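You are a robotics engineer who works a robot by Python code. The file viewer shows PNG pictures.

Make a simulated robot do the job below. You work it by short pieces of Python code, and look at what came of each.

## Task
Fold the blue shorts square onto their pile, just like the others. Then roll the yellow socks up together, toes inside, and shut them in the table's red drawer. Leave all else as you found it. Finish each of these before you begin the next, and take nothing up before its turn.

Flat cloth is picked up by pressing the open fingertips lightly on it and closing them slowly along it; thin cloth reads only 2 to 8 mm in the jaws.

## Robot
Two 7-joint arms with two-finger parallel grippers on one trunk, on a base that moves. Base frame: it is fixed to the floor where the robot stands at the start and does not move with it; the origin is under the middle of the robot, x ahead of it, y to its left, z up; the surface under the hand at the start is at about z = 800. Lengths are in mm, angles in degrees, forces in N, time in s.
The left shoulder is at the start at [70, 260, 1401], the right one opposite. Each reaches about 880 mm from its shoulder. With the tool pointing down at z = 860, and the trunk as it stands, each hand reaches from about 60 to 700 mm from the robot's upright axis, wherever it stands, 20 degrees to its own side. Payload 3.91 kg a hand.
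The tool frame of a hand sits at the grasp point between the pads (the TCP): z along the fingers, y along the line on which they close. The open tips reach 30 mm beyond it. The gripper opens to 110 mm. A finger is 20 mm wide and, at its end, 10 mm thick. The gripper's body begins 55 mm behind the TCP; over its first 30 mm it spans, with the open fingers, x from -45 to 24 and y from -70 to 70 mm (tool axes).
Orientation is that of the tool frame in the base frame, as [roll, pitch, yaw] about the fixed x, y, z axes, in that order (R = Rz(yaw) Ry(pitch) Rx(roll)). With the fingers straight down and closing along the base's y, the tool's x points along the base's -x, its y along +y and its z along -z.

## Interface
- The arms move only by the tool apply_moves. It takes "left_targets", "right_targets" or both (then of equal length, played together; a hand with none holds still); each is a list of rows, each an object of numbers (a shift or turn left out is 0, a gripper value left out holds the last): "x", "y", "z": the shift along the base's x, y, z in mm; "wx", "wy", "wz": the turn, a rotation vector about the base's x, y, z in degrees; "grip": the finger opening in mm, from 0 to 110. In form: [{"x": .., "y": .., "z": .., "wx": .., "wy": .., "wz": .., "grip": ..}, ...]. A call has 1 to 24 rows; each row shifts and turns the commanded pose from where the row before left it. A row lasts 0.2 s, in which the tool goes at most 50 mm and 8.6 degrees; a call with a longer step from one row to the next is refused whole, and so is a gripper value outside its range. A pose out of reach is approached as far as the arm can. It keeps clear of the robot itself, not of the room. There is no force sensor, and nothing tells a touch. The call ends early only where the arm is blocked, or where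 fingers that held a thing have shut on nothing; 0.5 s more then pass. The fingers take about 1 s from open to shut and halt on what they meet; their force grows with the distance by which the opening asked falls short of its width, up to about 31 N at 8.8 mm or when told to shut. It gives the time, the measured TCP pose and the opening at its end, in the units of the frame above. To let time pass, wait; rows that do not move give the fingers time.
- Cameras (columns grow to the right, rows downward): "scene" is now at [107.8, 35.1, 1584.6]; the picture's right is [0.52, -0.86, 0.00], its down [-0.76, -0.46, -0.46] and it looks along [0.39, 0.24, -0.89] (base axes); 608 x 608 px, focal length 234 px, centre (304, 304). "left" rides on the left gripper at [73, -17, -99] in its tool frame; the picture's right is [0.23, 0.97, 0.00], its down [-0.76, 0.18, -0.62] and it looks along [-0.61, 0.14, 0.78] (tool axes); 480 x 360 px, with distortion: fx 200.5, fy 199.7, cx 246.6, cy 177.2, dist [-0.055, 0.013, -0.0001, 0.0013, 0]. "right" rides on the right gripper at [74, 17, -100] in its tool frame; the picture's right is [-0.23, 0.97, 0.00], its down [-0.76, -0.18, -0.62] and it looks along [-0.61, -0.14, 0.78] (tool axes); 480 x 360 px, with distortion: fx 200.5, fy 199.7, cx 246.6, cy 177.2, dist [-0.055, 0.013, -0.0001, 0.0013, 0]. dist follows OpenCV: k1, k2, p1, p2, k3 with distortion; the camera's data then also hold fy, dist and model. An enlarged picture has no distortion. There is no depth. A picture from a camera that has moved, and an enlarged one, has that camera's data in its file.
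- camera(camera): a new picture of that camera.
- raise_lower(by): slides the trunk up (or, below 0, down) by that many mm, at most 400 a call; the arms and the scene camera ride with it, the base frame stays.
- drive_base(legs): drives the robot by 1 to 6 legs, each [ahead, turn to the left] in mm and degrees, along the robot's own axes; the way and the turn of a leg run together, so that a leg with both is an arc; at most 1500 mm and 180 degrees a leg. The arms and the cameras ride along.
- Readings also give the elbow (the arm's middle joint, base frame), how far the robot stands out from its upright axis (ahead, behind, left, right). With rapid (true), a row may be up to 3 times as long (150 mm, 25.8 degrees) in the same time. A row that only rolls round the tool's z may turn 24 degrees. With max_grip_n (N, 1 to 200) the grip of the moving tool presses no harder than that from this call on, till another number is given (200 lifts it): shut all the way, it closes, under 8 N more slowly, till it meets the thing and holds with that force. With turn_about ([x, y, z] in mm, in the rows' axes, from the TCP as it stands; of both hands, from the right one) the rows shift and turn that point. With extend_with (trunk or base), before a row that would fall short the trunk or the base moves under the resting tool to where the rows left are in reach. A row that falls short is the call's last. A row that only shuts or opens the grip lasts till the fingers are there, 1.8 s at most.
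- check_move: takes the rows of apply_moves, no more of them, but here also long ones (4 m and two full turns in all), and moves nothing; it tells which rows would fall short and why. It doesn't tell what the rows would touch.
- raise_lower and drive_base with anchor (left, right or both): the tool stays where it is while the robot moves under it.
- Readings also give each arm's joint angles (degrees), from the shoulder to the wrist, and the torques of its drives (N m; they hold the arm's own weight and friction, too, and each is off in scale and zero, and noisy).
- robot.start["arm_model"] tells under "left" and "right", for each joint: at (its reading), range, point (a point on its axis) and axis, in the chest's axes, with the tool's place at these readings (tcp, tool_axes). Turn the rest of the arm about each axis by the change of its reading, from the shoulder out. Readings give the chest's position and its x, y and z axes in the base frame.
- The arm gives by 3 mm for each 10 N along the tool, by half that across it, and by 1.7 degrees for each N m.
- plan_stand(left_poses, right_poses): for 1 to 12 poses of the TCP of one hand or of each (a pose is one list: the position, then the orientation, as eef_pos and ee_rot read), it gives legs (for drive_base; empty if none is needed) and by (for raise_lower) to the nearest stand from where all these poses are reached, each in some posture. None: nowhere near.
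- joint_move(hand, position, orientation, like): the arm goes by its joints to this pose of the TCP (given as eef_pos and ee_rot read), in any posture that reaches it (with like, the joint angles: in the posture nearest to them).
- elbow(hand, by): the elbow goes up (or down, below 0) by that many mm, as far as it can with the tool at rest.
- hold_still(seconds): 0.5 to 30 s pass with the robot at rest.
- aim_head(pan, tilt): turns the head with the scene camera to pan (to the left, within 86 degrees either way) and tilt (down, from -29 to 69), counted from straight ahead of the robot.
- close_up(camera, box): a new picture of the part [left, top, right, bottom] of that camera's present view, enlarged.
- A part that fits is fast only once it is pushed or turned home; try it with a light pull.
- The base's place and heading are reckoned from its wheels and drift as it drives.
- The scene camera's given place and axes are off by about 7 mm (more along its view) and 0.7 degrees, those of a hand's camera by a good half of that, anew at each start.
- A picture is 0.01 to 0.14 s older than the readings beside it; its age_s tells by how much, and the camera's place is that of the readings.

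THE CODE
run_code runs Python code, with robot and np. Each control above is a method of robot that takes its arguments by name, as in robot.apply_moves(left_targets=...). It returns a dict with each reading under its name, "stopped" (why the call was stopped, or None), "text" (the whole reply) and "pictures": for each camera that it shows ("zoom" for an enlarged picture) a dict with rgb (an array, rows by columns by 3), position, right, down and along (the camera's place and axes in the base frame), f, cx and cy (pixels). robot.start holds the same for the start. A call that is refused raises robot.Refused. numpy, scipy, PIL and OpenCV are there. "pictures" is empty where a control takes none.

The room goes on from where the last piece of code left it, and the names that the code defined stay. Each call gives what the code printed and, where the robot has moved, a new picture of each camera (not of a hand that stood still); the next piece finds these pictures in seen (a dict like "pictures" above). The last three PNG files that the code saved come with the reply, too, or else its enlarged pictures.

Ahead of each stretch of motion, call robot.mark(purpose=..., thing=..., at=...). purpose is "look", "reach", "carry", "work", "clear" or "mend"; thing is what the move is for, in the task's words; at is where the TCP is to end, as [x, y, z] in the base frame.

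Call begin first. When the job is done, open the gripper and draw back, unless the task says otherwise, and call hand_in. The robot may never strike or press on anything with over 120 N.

Request:
begin()

```text
The code runs in /workdir/runs/start0.
time: 0.0
left_eef_pos: [369.0, 368.7, 846.6]
left_ee_rot: [180.0, 0.0, -179.9]
left_width: 110.0
left_joint angles: [-3.2, -1.8, 21.3, 102.1, -3.6, -98.6, -17.7]
left_joint torques: [7.24, 2.2, -0.06, 7.43, 0.01, 0.03, 0.06]
left_elbow: [78.0, 260.0, 1021.0]
right_eef_pos: [386.0, -19.9, 889.9]
right_ee_rot: [-180.0, 0.0, 180.0]
right_width: 110.0
right_joint angles: [7.0, -5.6, -36.4, 95.7, -1.0, -104.6, 37.7]
right_joint torques: [10.19, -5.25, 0.33, 9.16, 0.0, -0.04, -0.01]
right_elbow: [141.0, -205.0, 1032.0]
trunk travel left (down, up): [-911.0, 29.0]
robot x, y, heading: [-0.7, 0.2, -0.3]
stands out: [440.0, 280.0, 440.0, 320.0]
chest position: [0.1, 0.1, 1400.8]
chest axes: [[1.0, 0.0, -0.0001], [0.0, 1.0, -0.0001], [0.0001, 0.0001, 1.0]]
head pan, tilt: [31.2, 62.6]
at 0 s; pictures: scene, right, left
```

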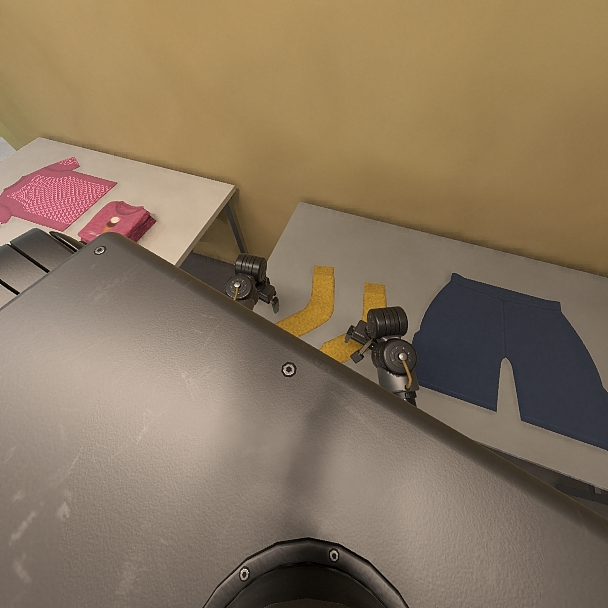

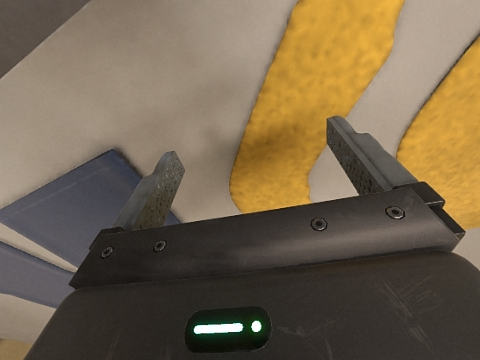

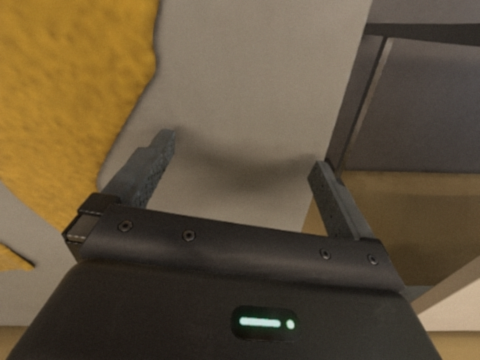

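```python
import numpy as np, json
from PIL import Image
print(robot.start.keys())
print(robot.start['arm_model'])
robot.mark(purpose="look", thing="blue shorts and their pile", at=[386,-20,890])
r=robot.aim_head(pan=-25, tilt=50)
print(r['text'])
print(r.keys())
```

```text
dict_keys(['stopped', 'text', 'time', 'left_eef_pos', 'left_ee_rot', 'left_width', 'left_joint angles', 'left_joint torques', 'left_elbow', 'right_eef_pos', 'right_ee_rot', 'right_width', 'right_joint angles', 'right_joint torques', 'right_elbow', 'trunk travel left (down, up)', 'robot x, y, heading', 'stands out', 'chest position', 'chest axes', 'head pan, tilt', 'pictures', 'arm_model'])
{'left': {'at': [-3.15, -1.76, 21.29, 102.14, -3.56, -98.58, -17.69], 'range': [[-66.0, 170.0], [-23.0, 147.0], [-147.0, 147.0], [2.0, 144.0], [-84.0, 84.0], [-115.0, 115.0], [-172.0, 172.0]], 'point': [[69.9, 187.6, 0.1], [69.9, 260.0, 0.1], [63.6, 256.5, -113.2], [77.9, 259.7, -379.5], [295.9, 344.9, -375.6], [368.9, 368.4, -364.0], [368.9, 368.4, -419.0]], 'axis': [[0.0, -1.0, -0.0001], [0.9985, 0.0, -0.0549], [0.0549, 0.0306, 0.998], [0.3641, -0.9313, 0.0086], [-0.1419, -0.0464, 0.9888], [0.3062, -0.952, -0.0007], [0.0002, -0.0007, 1.0]], 'slides': [False, False, False, False, False, False, False], 'tcp': [368.9, 368.5, -554.0], 'tool_axes': [[-1.0, -0.0025, 0.0002], [-0.0025, 1.0, 0.0007], [-0.0002, 0.0007, -1.0]]}, 'right': {'at': [7.03, -5.58, -36.45, 95.65, -1.0, -104.64, 37.74], 'range': [[-66.0, 170.0], [-23.0, 147.0], [-147.0, 147.0], [2.0, 144.0], [-84.0, 84.0], [-115.0, 115.0], [-172.0, 172.0]], 'point': [[69.9, -187.9, 0.1], [69.9, -260.3, 0.1], [83.7, -249.2, -112.1], [140.5, -205.1, -368.9], [326.6, -66.0, -340.3], [385.9, -20.0, -320.7], [385.9, -20.0, -375.7]], 'axis': [[0.0, -1.0, -0.0001], [-0.9925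, 0.0, -0.1224], [0.1218, 0.0974, -0.9878], [0.5992, -0.8006, -0.005], [0.1992, 0.1551, -0.9676], [0.6126, -0.7904, -0.0006], [-0.0006, 0.0004, -1.0]], 'slides': [False, False, False, False, False, False, False], 'tcp': [385.8, -20.0, -510.7], 'tool_axes': [[-1.0, -0.0007, 0.0006], [-0.0007, 1.0, 0.0004], [-0.0006, 0.0004, -1.0]]}}
time: 1.6
left_eef_pos: [369.0, 368.7, 846.5]
left_ee_rot: [180.0, 0.0, -179.9]
left_width: 110.0
left_joint angles: [-3.2, -1.8, 21.3, 102.1, -3.6, -98.6, -17.7]
left_joint torques: [7.24, 2.12, -0.12, 7.38, 0.0, 0.03, 0.06]
left_elbow: [78.0, 260.0, 1021.0]
right_eef_pos: [386.0, -19.9, 889.9]
right_ee_rot: [-180.0, 0.0, 180.0]
right_width: 110.0
right_joint angles: [7.0, -5.6, -36.4, 95.7, -1.0, -104.6, 37.7]
right_joint torques: [9.97, -5.32, 0.58, 9.27, -0.01, -0.03, -0.04]
right_elbow: [141.0, -205.0, 1032.0]
trunk travel left (down, up): [-911.0, 29.0]
robot x, y, heading: [-0.7, 0.2, -0.3]
stands out: [440.0, 280.0, 440.0, 320.0]
chest position: [0.1, 0.1, 1400.8]
chest axes: [[1.0, 0.0, -0.0001], [0.0, 1.0, -0.0001], [0.0001, 0.0001, 1.0]]
head pan, tilt: [-24.9, 50.0]
dict_keys(['stopped', 'text', 'time', 'left_eef_pos', 'left_ee_rot', 'left_width', 'left_joint angles', 'left_joint torques', 'left_elbow', 'right_eef_pos', 'right_ee_rot', 'right_width', 'right_joint angles', 'right_joint torques', 'right_elbow', 'trunk travel left (down, up)', 'robot x, y, heading', 'stands out', 'chest position', 'chest axes', 'head pan, tilt', 'pictures'])
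at 2 s; pictures: scene
```

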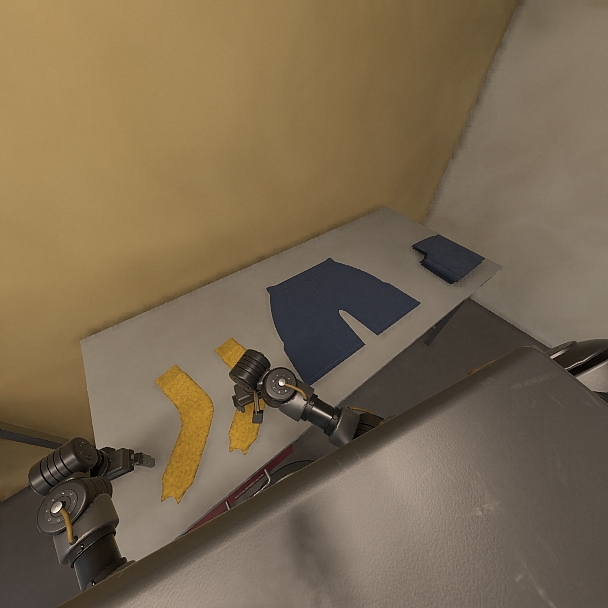

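```python
def save(p,name):
    Image.fromarray(p['rgb']).save(name)
def cam(p): return {k:(np.round(v,4).tolist() if k!='rgb' and not isinstance(v,str) else None) for k,v in p.items() if k!='rgb'}
S0=seen['scene']; print(cam(S0))
r=robot.close_up(camera='scene', box=[400,210,510,320]); Z1=r['pictures']['zoom']; print(cam(Z1)); save(Z1,'z1.png')
r=robot.close_up(camera='scene', box=[250,230,440,420]); Z2=r['pictures']['zoom']; save(Z2,'z2.png')
r=robot.close_up(camera='scene', box=[130,320,340,530]); Z3=r['pictures']['zoom']; save(Z3,'z3.png')
```

```text
{'position': [124.7, -34.4, 1601.1], 'right': [-0.4211, -0.907, 0.0001], 'down': [-0.6953, 0.3228, -0.6421], 'along': [0.5824, -0.2705, -0.7666], 'f': 233.7, 'cx': 304.0, 'cy': 304.0, 'age_s': 0.032}
{'position': [124.7, -34.4, 1601.1], 'right': [-0.4211, -0.907, 0.0001], 'down': [-0.6953, 0.3228, -0.6421], 'along': [0.5824, -0.2705, -0.7666], 'f': 1291.5, 'cx': -530.6, 'cy': 519.6, 'age_s': 0.032}
at 2 s; pictures: z1.png, z2.png, z3.png
```

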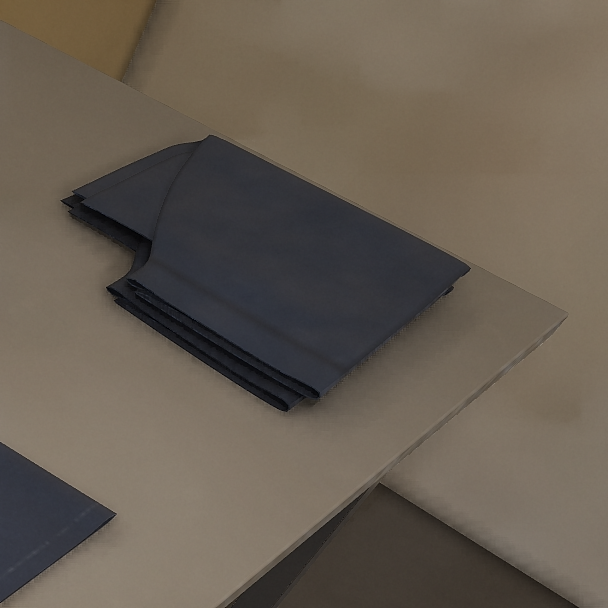

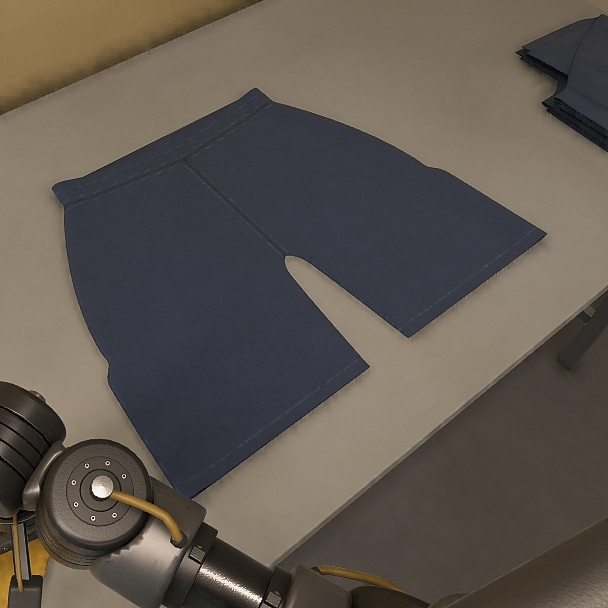

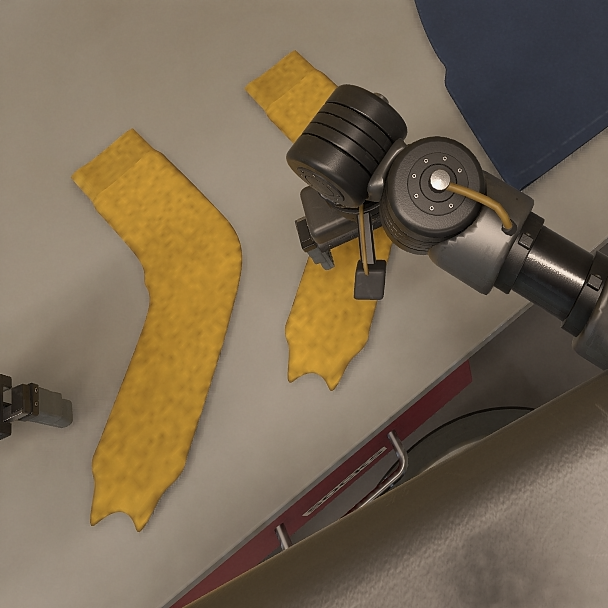

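```python
import cv2
from scipy.spatial.transform import Rotation as Rot
def ray(p,u,v):
    R=np.array([p['right'],p['down'],p['along']],float)
    if 'dist' in p and p['dist'] is not None:
        K=np.array([[p['f'],0,p['cx']],[0,p.get('fy',p['f']),p['cy']],[0,0,1]],float)
        n=cv2.undistortPoints(np.array([[[u,v]]],float),K,np.array(p['dist'],float))[0,0]
        d=np.array([n[0],n[1],1.])
    else: d=np.array([(u-p['cx'])/p['f'],(v-p['cy'])/p['f'],1.])
    d=d@R
    return np.array(p['position'],float), d/np.linalg.norm(d)
def px(p,u,v,z=800):
    o,d=ray(p,u,v); return np.round(o+d*(z-o[2])/d[2],1)
def proj(p,P):
    P=np.asarray(P,float); R=np.array([p['right'],p['down'],p['along']],float)
    c=(P-np.array(p['position']))@R.T
    zc=np.where(c[...,2]>1e-3,c[...,2],np.nan)
    x=c[...,0]/zc; y=c[...,1]/zc
    if 'dist' in p and p['dist'] is not None:
        k1,k2,p1,p2,k3=p['dist']; r2=x*x+y*y; k=1+k1*r2+k2*r2**2+k3*r2**3
        x,y=x*k+2*p1*x*y+p2*(r2+2*x*x), y*k+p1*(r2+2*y*y)+2*p2*x*y
    return np.stack([x*p['f']+p['cx'],y*p.get('fy',p['f'])+p['cy']],-1)
def tri(*obs):
    A=np.zeros((3,3));b=np.zeros(3);rs=[]
    for p,u,v in obs:
        o,d=ray(p,u,v);M=np.eye(3)-np.outer(d,d);A+=M;b+=M@o;rs.append((o,M))
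    X=np.linalg.solve(A,b)
    return np.round(X,1),[round(float(np.linalg.norm(M@(X-o))),1) for o,M in rs]
def top(p,xr,yr,z=800,s=1.5,name=None,grid=50,gain=1.0):
    # up = +x, left = +y
    H=int((xr[1]-xr[0])*s);W=int((yr[1]-yr[0])*s)
    X=xr[1]-(np.arange(H)+.5)/s;Y=yr[1]-(np.arange(W)+.5)/s
    XX,YY=np.meshgrid(X,Y,indexing='ij')
    uv=np.nan_to_num(proj(p,np.stack([XX,YY,np.full_like(XX,z)],-1)),nan=-10).astype(np.float32)
    im=cv2.remap(p['rgb'],uv[...,0]-.5,uv[...,1]-.5,cv2.INTER_CUBIC)
    im=np.clip(im.astype(float)*gain,0,255).astype(np.uint8)
    if grid:
        ov=im.copy()
        for x in range(int(np.ceil(xr[0]/grid))*grid,int(xr[1])+1,grid):
            r_=int((xr[1]-x)*s);cv2.line(ov,(0,r_),(W,r_),(255,255,255),1);cv2.putText(im,str(x),(2,r_-2),0,.4,(255,255,0),1);cv2.putText(ov,str(x),(2,r_-2),0,.4,(255,255,0),1)
        for y in range(int(np.ceil(yr[0]/grid))*grid,int(yr[1])+1,grid):
            c_=int((yr[1]-y)*s);cv2.line(ov,(c_,0),(c_,H),(255,255,255),1);cv2.putText(im,str(y),(c_+2,12),0,.4,(255,255,0),1);cv2.putText(ov,str(y),(c_+2,12),0,.4,(255,255,0),1)
        im=cv2.addWeighted(im,.78,ov,.22,0)
    if name: Image.fromarray(im).save(name)
    return im
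top(S0,(150,950),(-1400,550),s=0.6,name='t0.png',grid=100)
top(Z1,(200,700),(-1350,-800),z=815,s=1.6,name='t1.png',gain=1.8)
top(Z2,(250,850),(-750,-50),s=1.3,name='t2.png',gain=1.4)
print(seen.keys(), cam(robot.start['pictures']['right']))
```

```text
dict_keys(['scene', 'right', 'left']) {'position': [312.7, -3.0, 991.2], 'right': [0.2259, 0.9741, -0.0004], 'down': [0.7625, -0.1767, 0.6224], 'along': [0.6062, -0.141, -0.7828], 'f': 200.5, 'cx': 246.6, 'cy': 177.2, 'fy': 199.7, 'dist': [-0.055, 0.013, -0.0001, 0.0013, 0.0], 'model': None, 'age_s': 0.014}
at 2 s; pictures: t0.png, t1.png, t2.png
```

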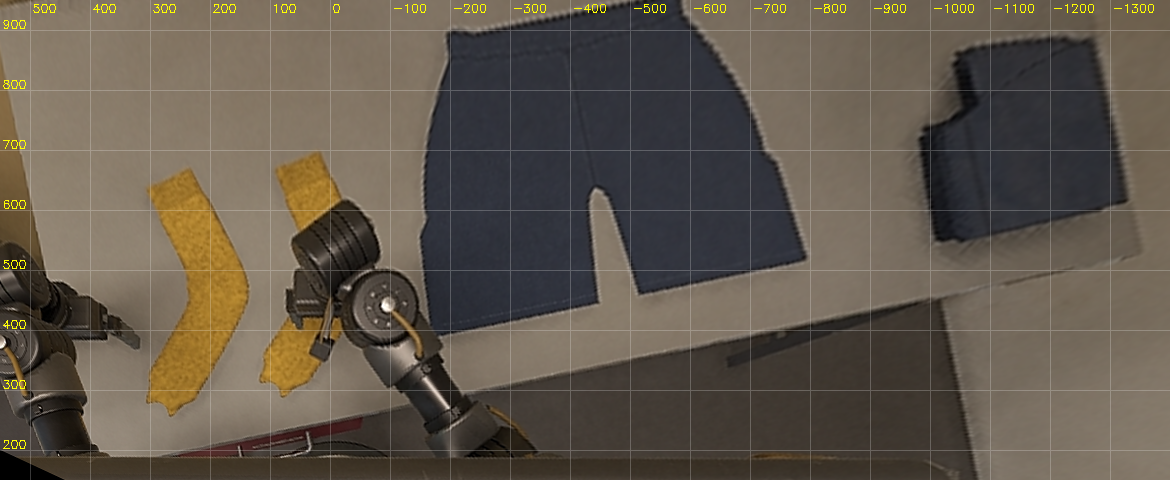

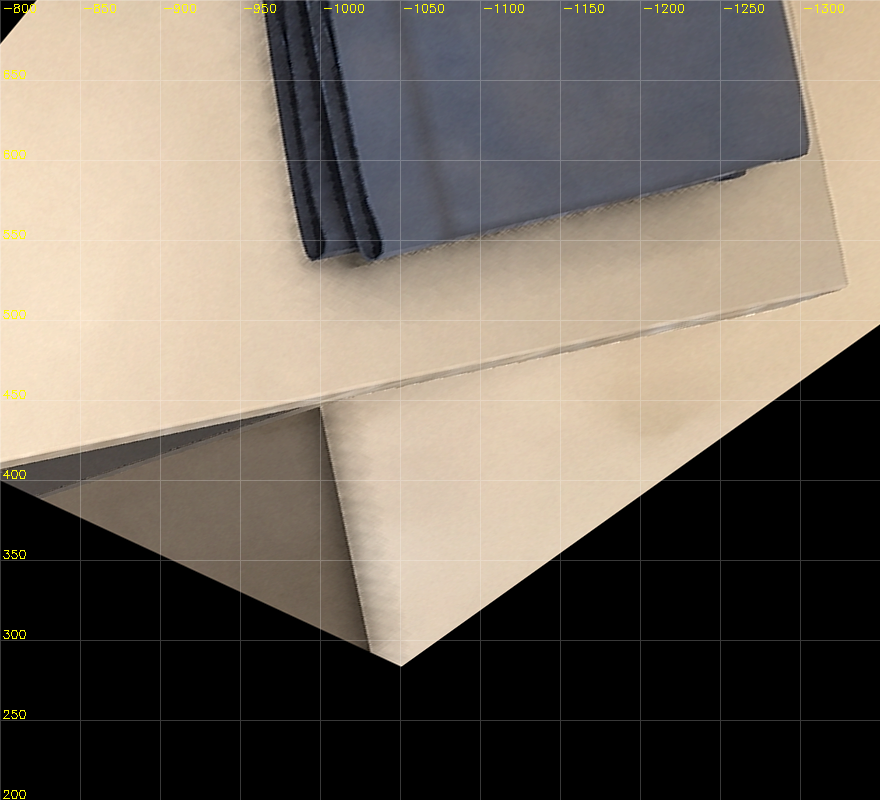

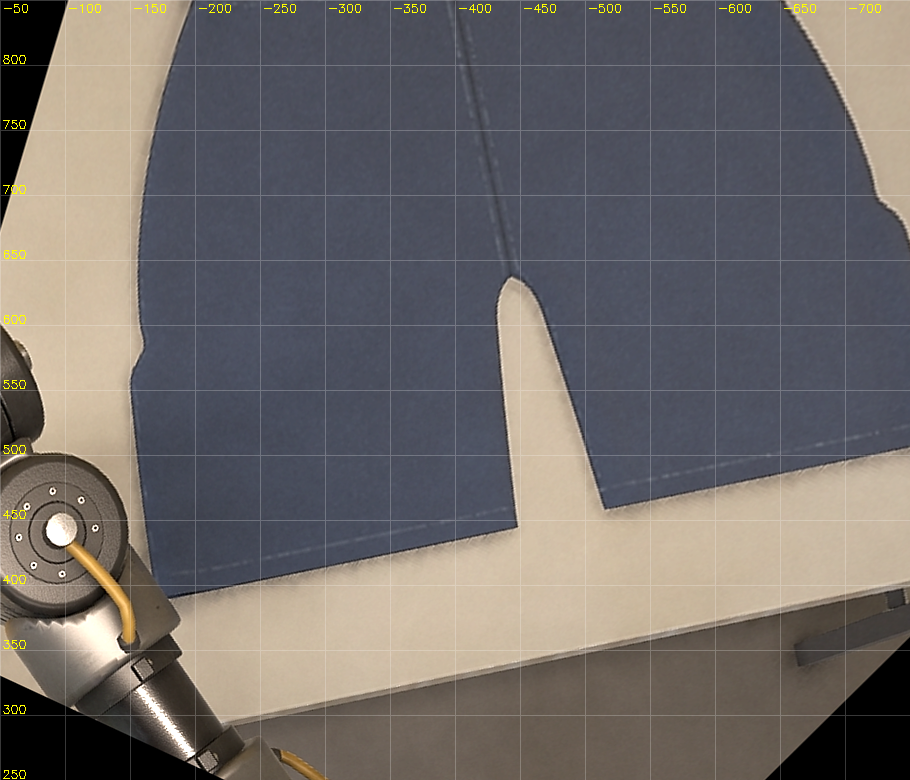

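```python
top(Z1,(480,950),(-1370,-900),z=820,s=1.9,name='t1.png',gain=1.9)
r=robot.close_up(camera='scene', box=[405,228,460,283]); Z4=r['pictures']['zoom']; 
Image.fromarray(np.clip(Z4['rgb']*2.2,0,255).astype(np.uint8)).resize((1000,1000),Image.BICUBIC).save('z4.png')
r=robot.close_up(camera='scene', box=[435,235,490,290]); Z5=r['pictures']['zoom']; 
Image.fromarray(np.clip(Z5['rgb']*2.2,0,255).astype(np.uint8)).resize((1000,1000),Image.BICUBIC).save('z5.png')
```

```text
at 2 s; pictures: t1.png, z4.png, z5.png
```

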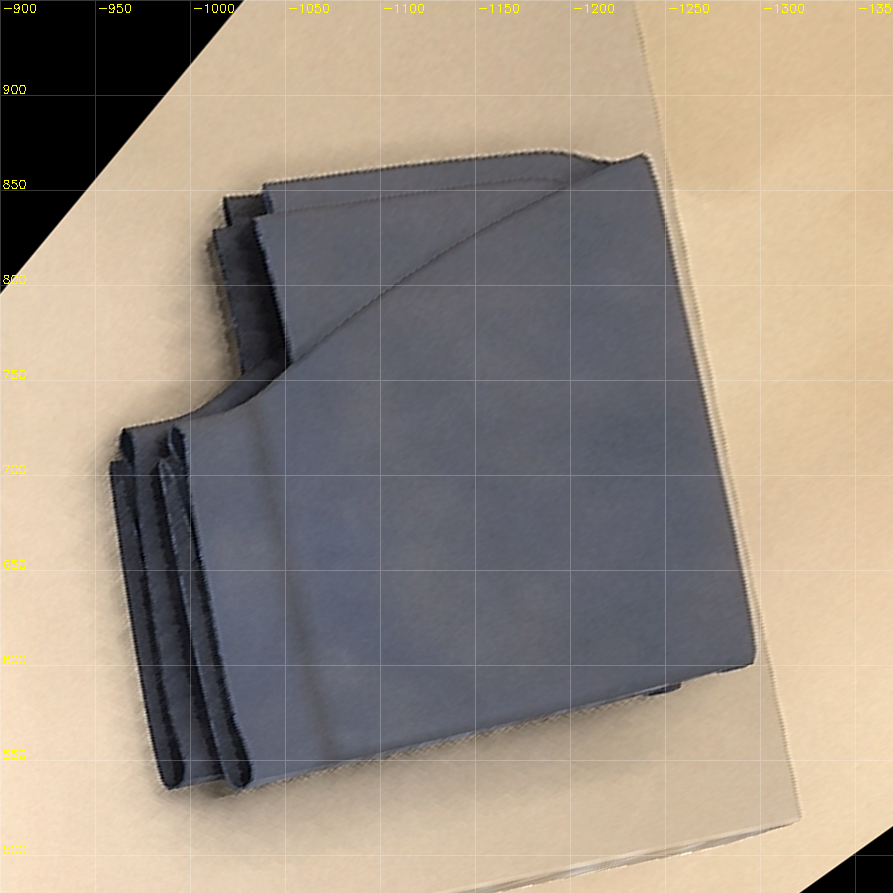

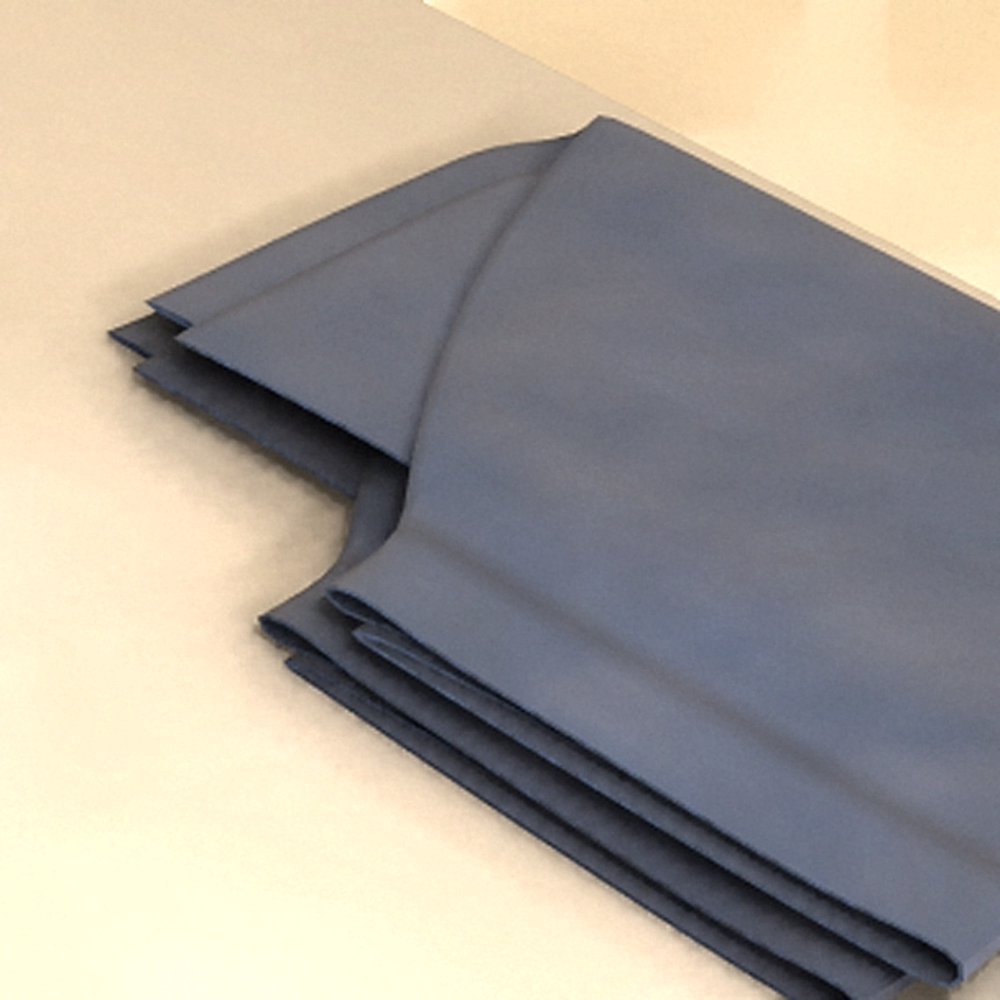

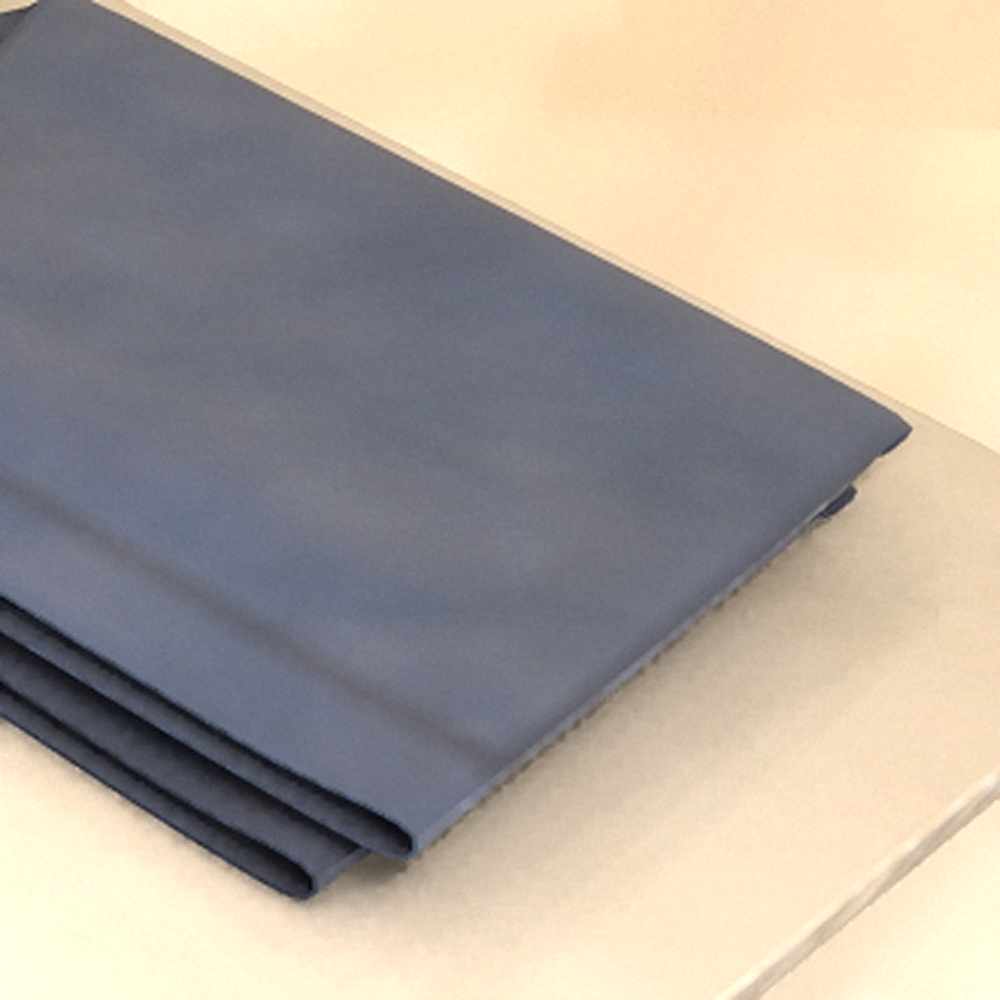

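```python
R0=robot.start['pictures']['right'];L0=robot.start['pictures']['left'];Sst=robot.start['pictures']['scene']
a=top(R0,(200,600),(-450,250),s=1.3); b=top(S0,(200,600),(-450,250),s=1.3)
Image.fromarray(np.vstack([a,b])).save('a.png')
a=top(L0,(200,600),(100,600),s=1.3); b=top(S0,(200,600),(100,600),s=1.3)
Image.fromarray(np.hstack([a,b])).save('b.png')
for nm,uv in dict(tl=(81,341),tr=(385,206),nr=(502,266)).items(): print(nm,px(S0,*uv))
print('front', px(Z2,275,566),px(Z2,607,288),px(Z1,567,314),px(Z3,165,606),px(Z3,530,303))
print('floor-wall', px(Z1,380,483,0),px(Z1,607,607,0), px(S0,470,298,0),px(S0,545,343,0))
print('leg',px(Z2,566,368,0),px(Z2,580,320,0))
```

```text
tl [931.1 561.6 800. ]
tr [ 1297.4 -1194.6   800. ]
nr [  534.5 -1355.    800. ]
front [ 291.7 -227.1  800. ] [ 411.6 -800.5  800. ] [  528.9 -1352.1   800. ] [195.7 251.7 800. ] [ 275.8 -135.8  800. ]
floor-wall [  777.7 -2001.      0. ] [  449.7 -2105.2     0. ] [  767.5 -2004.8     0. ] [  183.6 -2145.5     0. ]
leg [  559.8 -1292.4     0. ] [  651.5 -1426.4     0. ]
at 2 s; pictures: a.png, b.png
```

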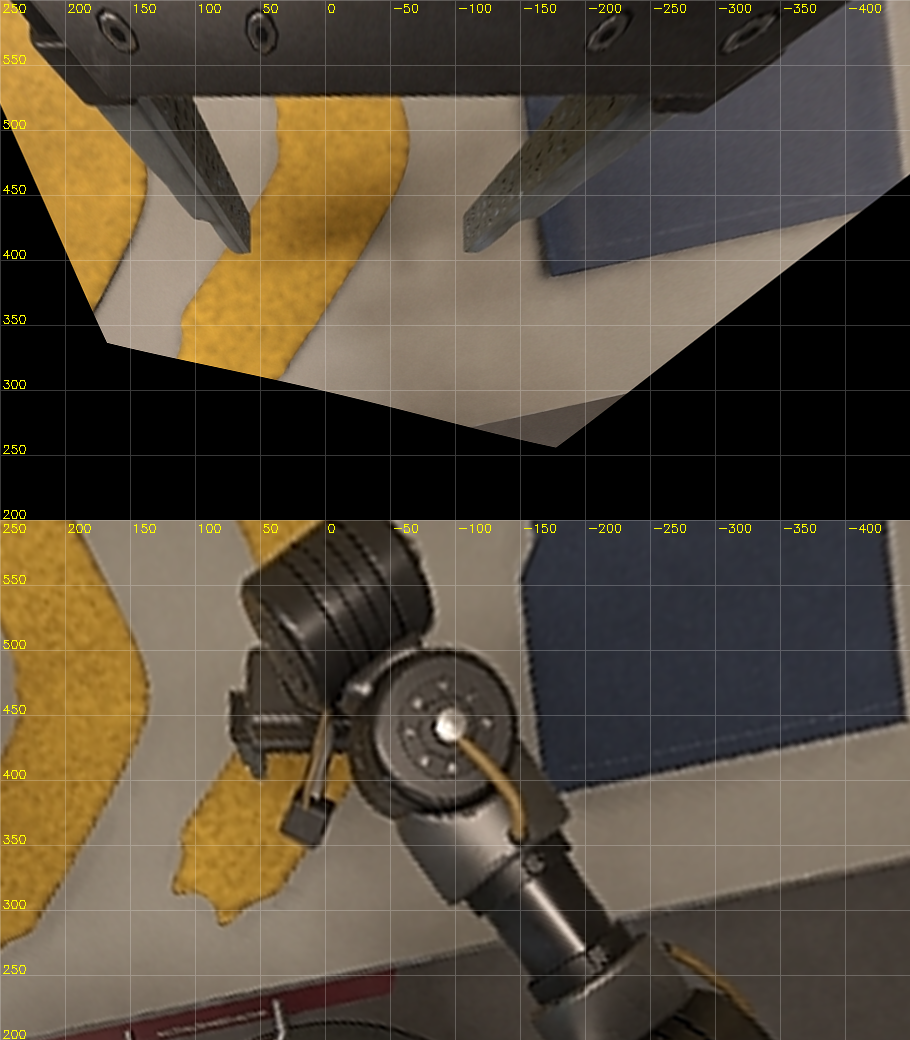

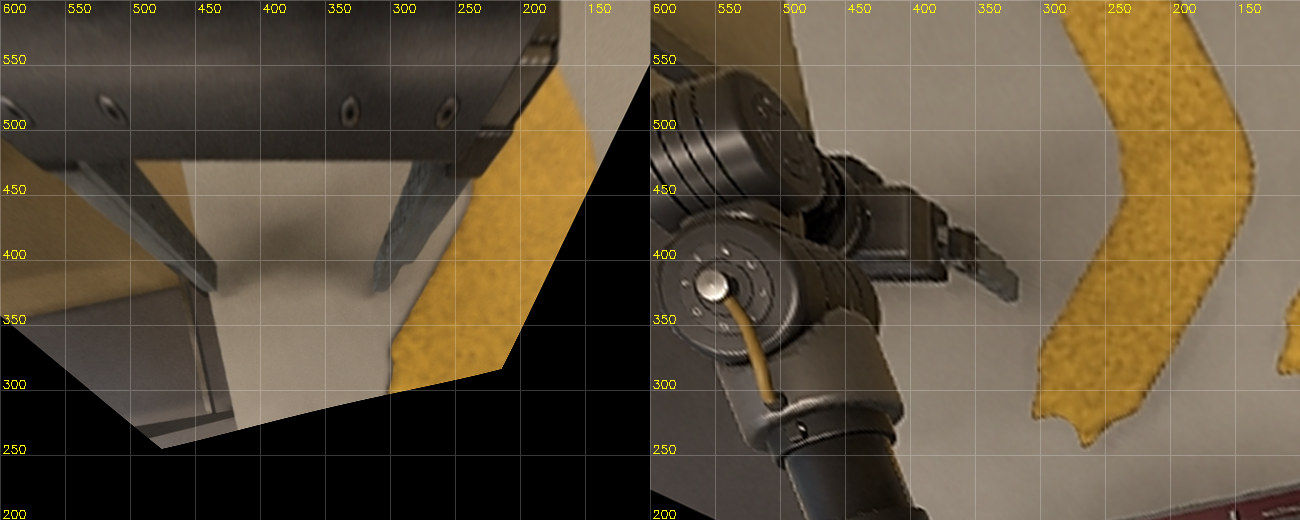

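```python
import time
from scipy.optimize import least_squares
TH=np.radians(11.74); Uv=np.array([np.cos(TH),np.sin(TH),0]); Vv=np.array([-np.sin(TH),np.cos(TH),0]); RT=np.array([Uv,Vv,[0,0,1]]).T
def toT(P): return np.round(np.asarray(P,float)@RT,1)
def toB(P): return np.asarray(P,float)@RT.T
def camT(p):
    q=dict(p)
    for k in ['position','right','down','along']: q[k]=np.asarray(p[k],float)@RT
    return q
top(camT(Z2),(300,900),(-920,-200),z=802,s=1.4,name='t2.png',gain=1.4)
top(camT(Z1),(230,700),(-1470,-1020),z=830,s=1.9,name='t1.png',gain=1.9)
for nm,uv in dict(wl=(52,186),wr=(256,87),crotch=(287,256),il=(370,367),ir=(410,337),orr=(547,234),ol=(191,498),notchl=(108,364),notchr=(424,166)).items(): print(nm,toT(px(Z2,*uv,802)))
AM=robot.start['arm_model']
def fk(side,q):
    m=AM[side]; R=np.eye(3); t=np.zeros(3); pts=[]
    for i in range(7):
        p=np.array(m['point'][i]); a=np.array(m['axis'][i]); a=a/np.linalg.norm(a)
        pts.append(R@p+t)
        th=np.radians(q[i]-m['at'][i]); K=np.array([[0,-a[2],a[1]],[a[2],0,-a[0]],[-a[1],a[0],0]])
        Ri=np.eye(3)+np.sin(th)*K+(1-np.cos(th))*K@K
        t=t+R@(p-Ri@p); R=R@Ri
    return R@np.array(m['tcp'])+t, R@np.array(m['tool_axes']).T, np.array(pts)
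print(fk('left',AM['left']['at'])[1])
```

```text
wl [ 837.2 -373.9  802. ]
wr [ 831.6 -765.9  802. ]
crotch [ 531.7 -563.3  802. ]
il [ 343.1 -527.8  802. ]
ir [ 343.2 -599.5  802. ]
orr [ 343.9 -881.6  802. ]
ol [ 345.5 -255.   802. ]
notchl [ 536.8 -274.4  802. ]
notchr [ 537.3 -847.4  802. ]
[[-1.0e+00 -2.5e-03 -2.0e-04]
 [-2.5e-03  1.0e+00  7.0e-04]
 [ 2.0e-04  7.0e-04 -1.0e+00]]
at 2 s; pictures: t2.png, t1.png
```

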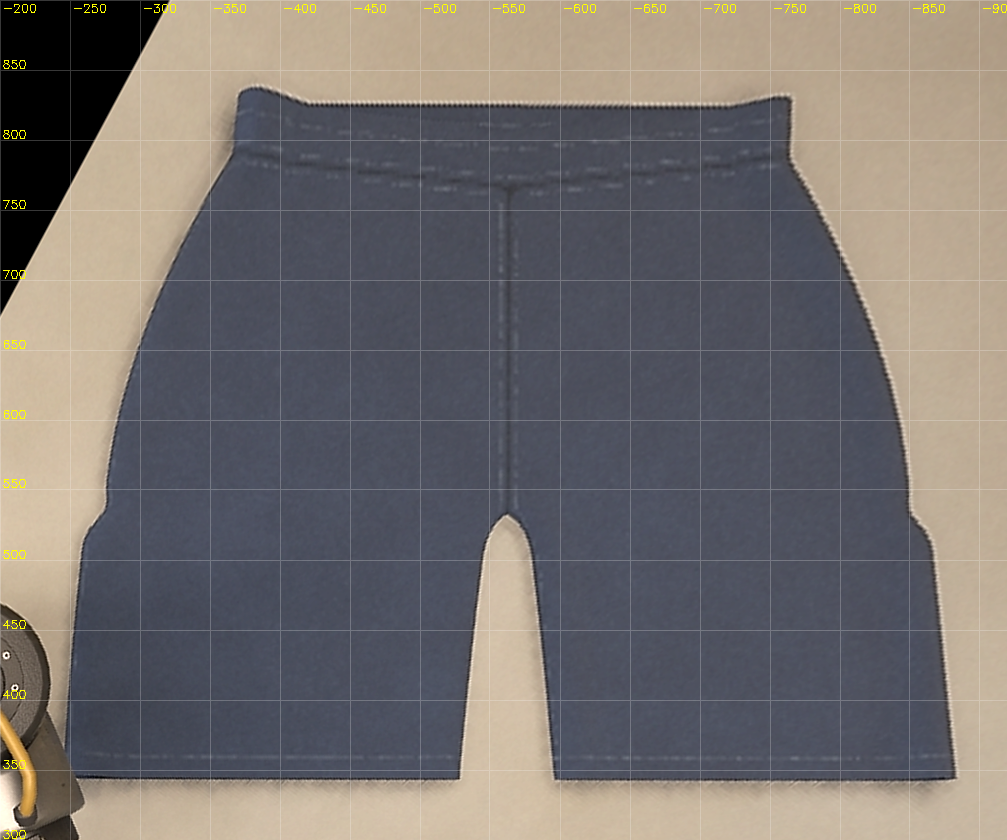

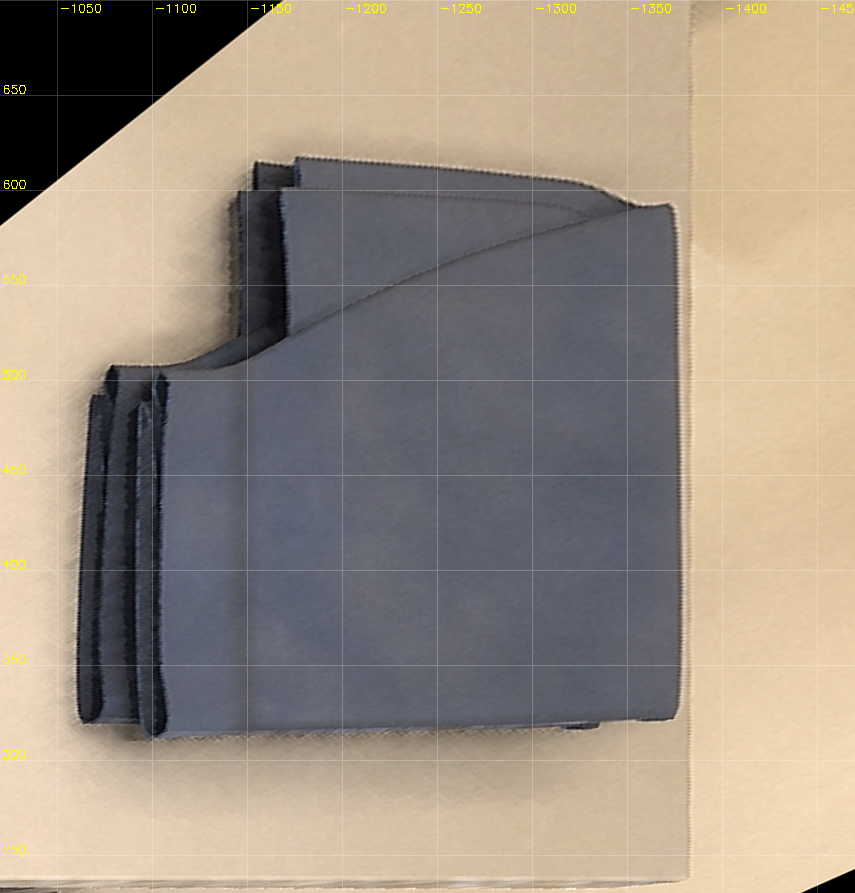

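```python
def zoom(camera,box,name=None,gain=1.0,size=None):
    p=robot.close_up(camera=camera, box=[float(b) for b in box])['pictures']['zoom']
    if name:
        im=Image.fromarray(np.clip(p['rgb']*float(gain),0,255).astype(np.uint8))
        if size: im=im.resize((size,int(size*im.size[1]/im.size[0])),Image.BICUBIC)
        im.save(name)
    return p
zoom('scene',[258,250,338,330],'z1.png',2.0,1000)
zoom('right',[20,120,160,225],'z2.png',1.3,1000)
zoom('scene',[145,355,215,425],'z3.png',1.2,800);
```

```text
at 2 s; pictures: z1.png, z2.png, z3.png
```

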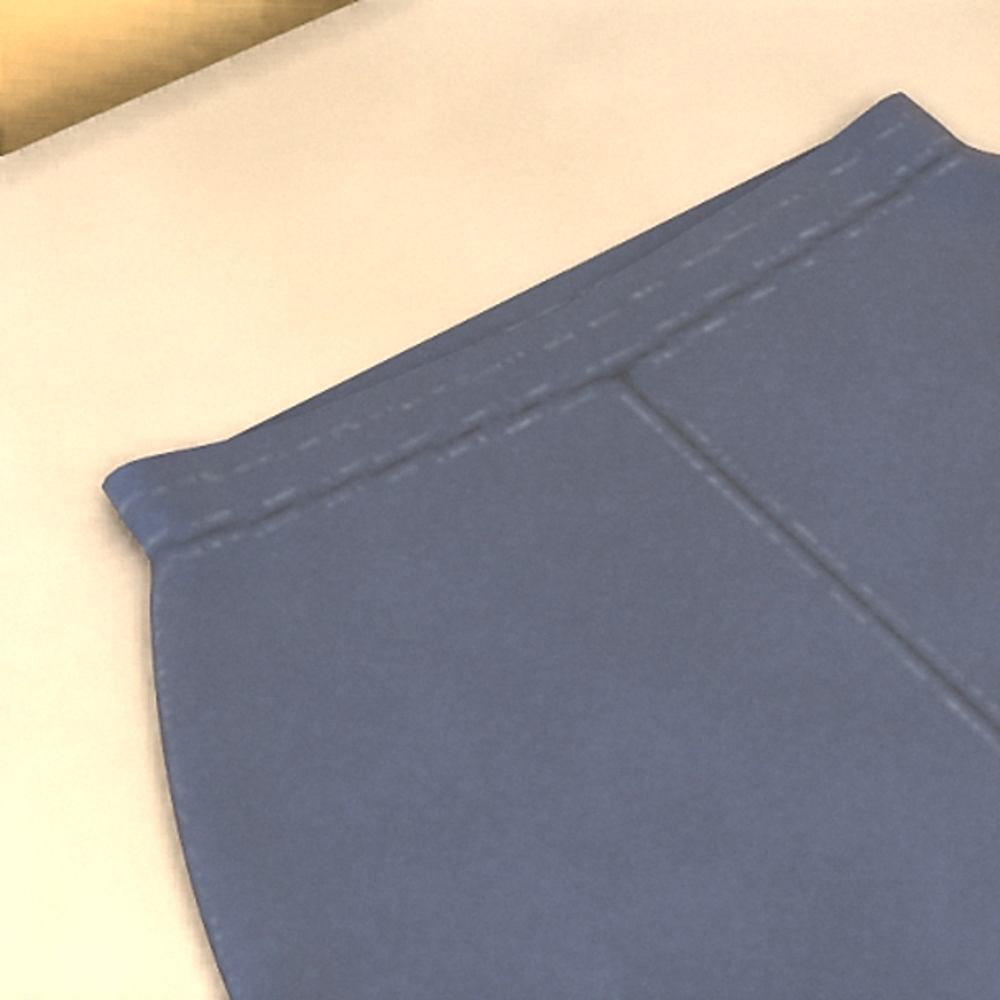

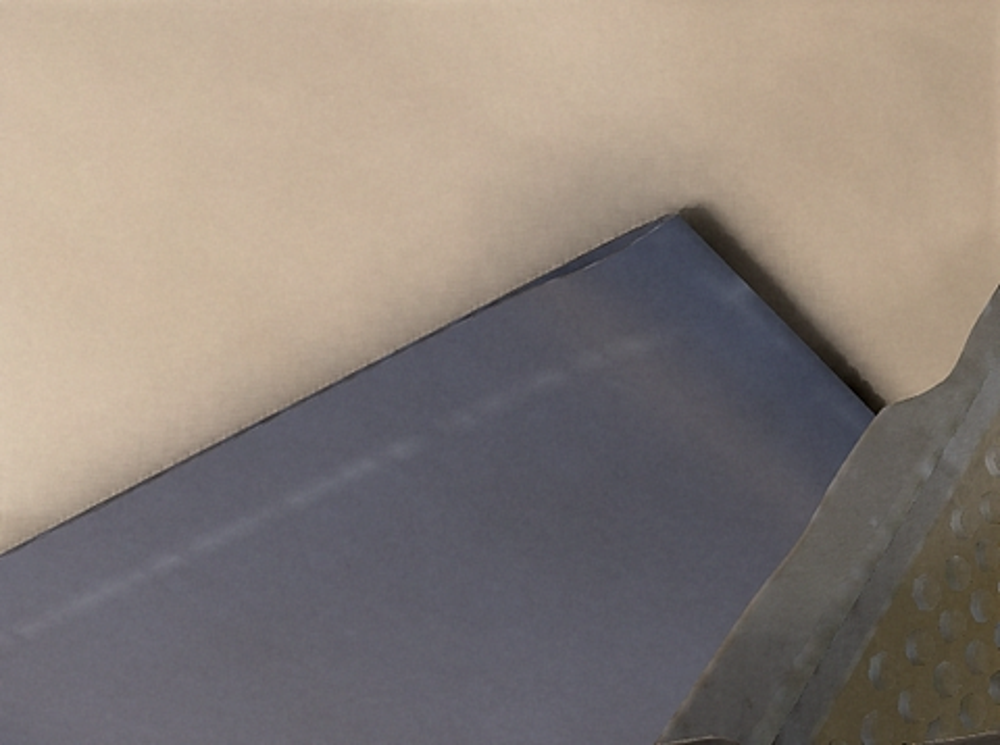

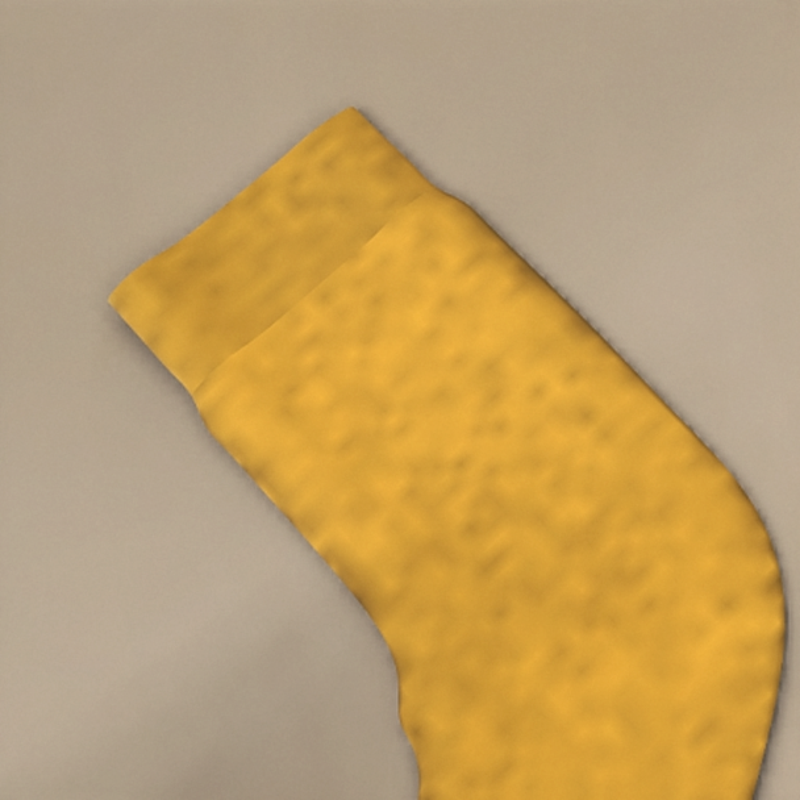

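```python
def Rz(a): return Rot.from_euler('z',a,degrees=True).as_matrix()
def Ry(a): return Rot.from_euler('y',a,degrees=True).as_matrix()
def Rx(a): return Rot.from_euler('x',a,degrees=True).as_matrix()
RD=np.diag([-1.,1,-1])   # fingers down, camera on the near side
def tool(yaw=0,fwd=0,left=0):
    # fwd: fingers lean to the hand's ahead; left: fingers lean to the hand's left
    return Rz(yaw)@Ry(-fwd)@Rx(left)@RD
def ik(side,P,R,q0=None,w=0.02):
    m=AM[side]; lo=np.array(m['range'])[:,0]+3; hi=np.array(m['range'])[:,1]-3; lo[3]=12
    q0=np.array(m['at'] if q0 is None else q0,float); q0=np.clip(q0,lo+.1,hi-.1)
    def f(q):
        p,Rr,_=fk(side,q)
        return np.concatenate([p-P,200*Rot.from_matrix(Rr@R.T).as_rotvec(),w*(q-q0)])
    s=least_squares(f,q0,bounds=(lo,hi),max_nfev=40,xtol=1e-3,ftol=1e-3)
    return s.x,np.linalg.norm(s.fun[:6])
def caps(side,q):
    p,R,pts=fk(side,q)
    z=R[:,2]
    return [(pts[1],pts[3],55),(pts[3],pts[4],48),(pts[4],pts[5],55),(pts[5],p-z*90,55),(p-z*70+R[:,1]*45,p-z*70-R[:,1]*45,38),(p-z*100+R[:,0]*74,p-z*130+R[:,0]*60,25)]
def segd(a,b,c,d):
    t=np.linspace(0,1,9)[:,None]; A=a+(b-a)*t; B=c+(d-c)*t
    return np.min(np.linalg.norm(A[:,None]-B[None],axis=2))
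def clear(ql,qr): return min(segd(a,b,c,d)-r1-r2 for a,b,r1 in caps('left',ql) for c,d,r2 in caps('right',qr))
def evalst(st,poses,q=None,verbose=False):
    u0,v0,h,zc=st; Rb=Rz(h); out=[]; ql,qr=q or (None,None)
    for (Pl,Rl),(Pr,Rr) in poses:
        o=np.array([u0,v0,zc])
        ql,el=ik('left',Rb.T@(np.array(Pl)-o),Rb.T@Rl,ql); qr,er=ik('right',Rb.T@(np.array(Pr)-o),Rb.T@Rr,qr)
        out.append((round(el),round(er),round(clear(ql,qr))))
        if verbose: print(np.round(ql),np.round(qr),out[-1], 'elbz',round(fk('left',ql)[2][3][2]+zc),round(fk('right',qr)[2][3][2]+zc))
    return out
def foldpose(s,ft=20):
    a=np.pi*s
    return (([795,-563+175*np.cos(a),830+130*np.sin(a)],tool(0,ft)),([385,-563+290*np.cos(a),830+200*np.sin(a)],tool(0,0)))
poses=[foldpose(s) for s in (0,.25,.5,.75,1)]
for zc in (1250,1350):
  for v0 in (-250,-350,-450,-550):
    for h in (-20,-40,-60,-80):
        print(zc,v0,h,evalst((50,v0,h,zc),poses))
```

```text
1250 -250 -20 [(0, 22, 22), (0, 105, 95), (53, 125, 200), (137, 97, 227), (190, 6, 260)]
1250 -250 -40 [(0, 19, 23), (0, 90, 58), (0, 123, 148), (56, 71, 217), (108, 0, 233)]
1250 -250 -60 [(0, 68, 54), (0, 91, 84), (0, 98, 159), (0, 19, 215), (38, 12, 245)]
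1250 -250 -80 [(0, 96, 52), (2, 131, 70), (8, 133, 150), (0, 132, 237), (0, 112, 298)]
1250 -350 -20 [(0, 14, -33), (0, 96, 20), (0, 125, 157), (72, 103, 265), (123, 23, 233)]
1250 -350 -40 [(0, 66, 28), (0, 86, 36), (0, 124, 130), (0, 86, 220), (47, 0, 235)]
1250 -350 -60 [(0, 98, 43), (0, 116, 67), (6, 107, 113), (0, 52, 213), (0, 0, 233)]
1250 -350 -80 [(0, 110, 51), (5, 142, 56), (20, 143, 112), (0, 117, 205), (0, 90, 276)]
1250 -450 -20 [(0, 76, -7), (0, 84, -14), (0, 136, 97), (17, 97, 232), (63, 30, 231)]
1250 -450 -40 [(0, 115, 33), (0, 116, 39), (0, 119, 82), (0, 93, 195), (0, 11, 221)]
1250 -450 -60 [(0, 134, 51), (3, 146, 50), (17, 118, 74), (0, 68, 191), (0, 11, 235)]
1250 -450 -80 [(0, 130, 95), (5, 153, 70), (24, 156, 74), (0, 114, 162), (0, 81, 242)]
1250 -550 -20 [(0, 136, 15), (0, 122, -3), (0, 126, 43), (0, 97, 182), (14, 32, 223)]
1250 -550 -40 [(0, 168, 48), (0, 163, 37), (5, 115, 34), (0, 95, 167), (0, 17, 216)]
1250 -550 -60 [(0, 173, 95), (3, 177, 65), (22, 141, 55), (0, 78, 137), (0, 13, 205)]
1250 -550 -80 [(0, 148, 196), (3, 159, 152), (24, 203, 83), (4, 121, 107), (0, 90, 153)]
1350 -250 -20 [(26, 0, 70), (17, 52, 89), (70, 86, 194), (157, 44, 221), (220, 0, 264)]
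1350 -250 -40 [(0, 13, 11), (0, 37, 47), (0, 72, 160), (78, 17, 218), (142, 0, 238)]
1350 -250 -60 [(0, 56, 41), (0, 53, 77), (0, 48, 146), (10, 8, 223), (71, 42, 254)]
1350 -250 -80 [(0, 85, 44), (0, 98, 62), (0, 106, 151), (0, 90, 244), (14, 128, 292)]
1350 -350 -20 [(0, 10, 17), (0, 43, 13), (18, 86, 166), (93, 52, 216), (155, 0, 231)]
1350 -350 -40 [(0, 55, 18), (0, 38, 30), (0, 73, 114), (21, 33, 214), (81, 0, 230)]
1350 -350 -60 [(0, 87, 36), (0, 82, 48), (0, 58, 125), (0, 6, 196), (15, 8, 238)]
1350 -350 -80 [(0, 101, 57), (0, 107, 36), (0, 108, 103), (0, 106, 204), (0, 100, 266)]
1350 -450 -20 [(0, 66, 13), (0, 35, -19), (0, 83, 86), (39, 55, 215), (97, 0, 218)]
1350 -450 -40 [(0, 105, 33), (0, 83, 28), (0, 69, 81), (0, 40, 183), (27, 0, 225)]
1350 -450 -60 [(0, 125, 53), (0, 113, 31), (0, 72, 83), (0, 18, 186), (0, 0, 214)]
1350 -450 -80 [(0, 121, 118), (0, 122, 53), (0, 115, 59), (0, 97, 156), (0, 84, 241)]
1350 -550 -20 [(0, 128, 31), (0, 93, -4), (0, 75, 33), (0, 55, 179), (48, 0, 209)]
1350 -550 -40 [(0, 162, 57), (0, 131, 24), (0, 64, 39), (0, 42, 159), (0, 0, 198)]
1350 -550 -60 [(0, 167, 112), (0, 148, 49), (0, 98, 46), (0, 31, 146), (0, 13, 205)]
1350 -550 -80 [(0, 145, 189), (0, 141, 106), (0, 125, 37), (0, 94, 96), (0, 79, 182)]
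at 2 s; pictures: none, as the robot has not moved
```

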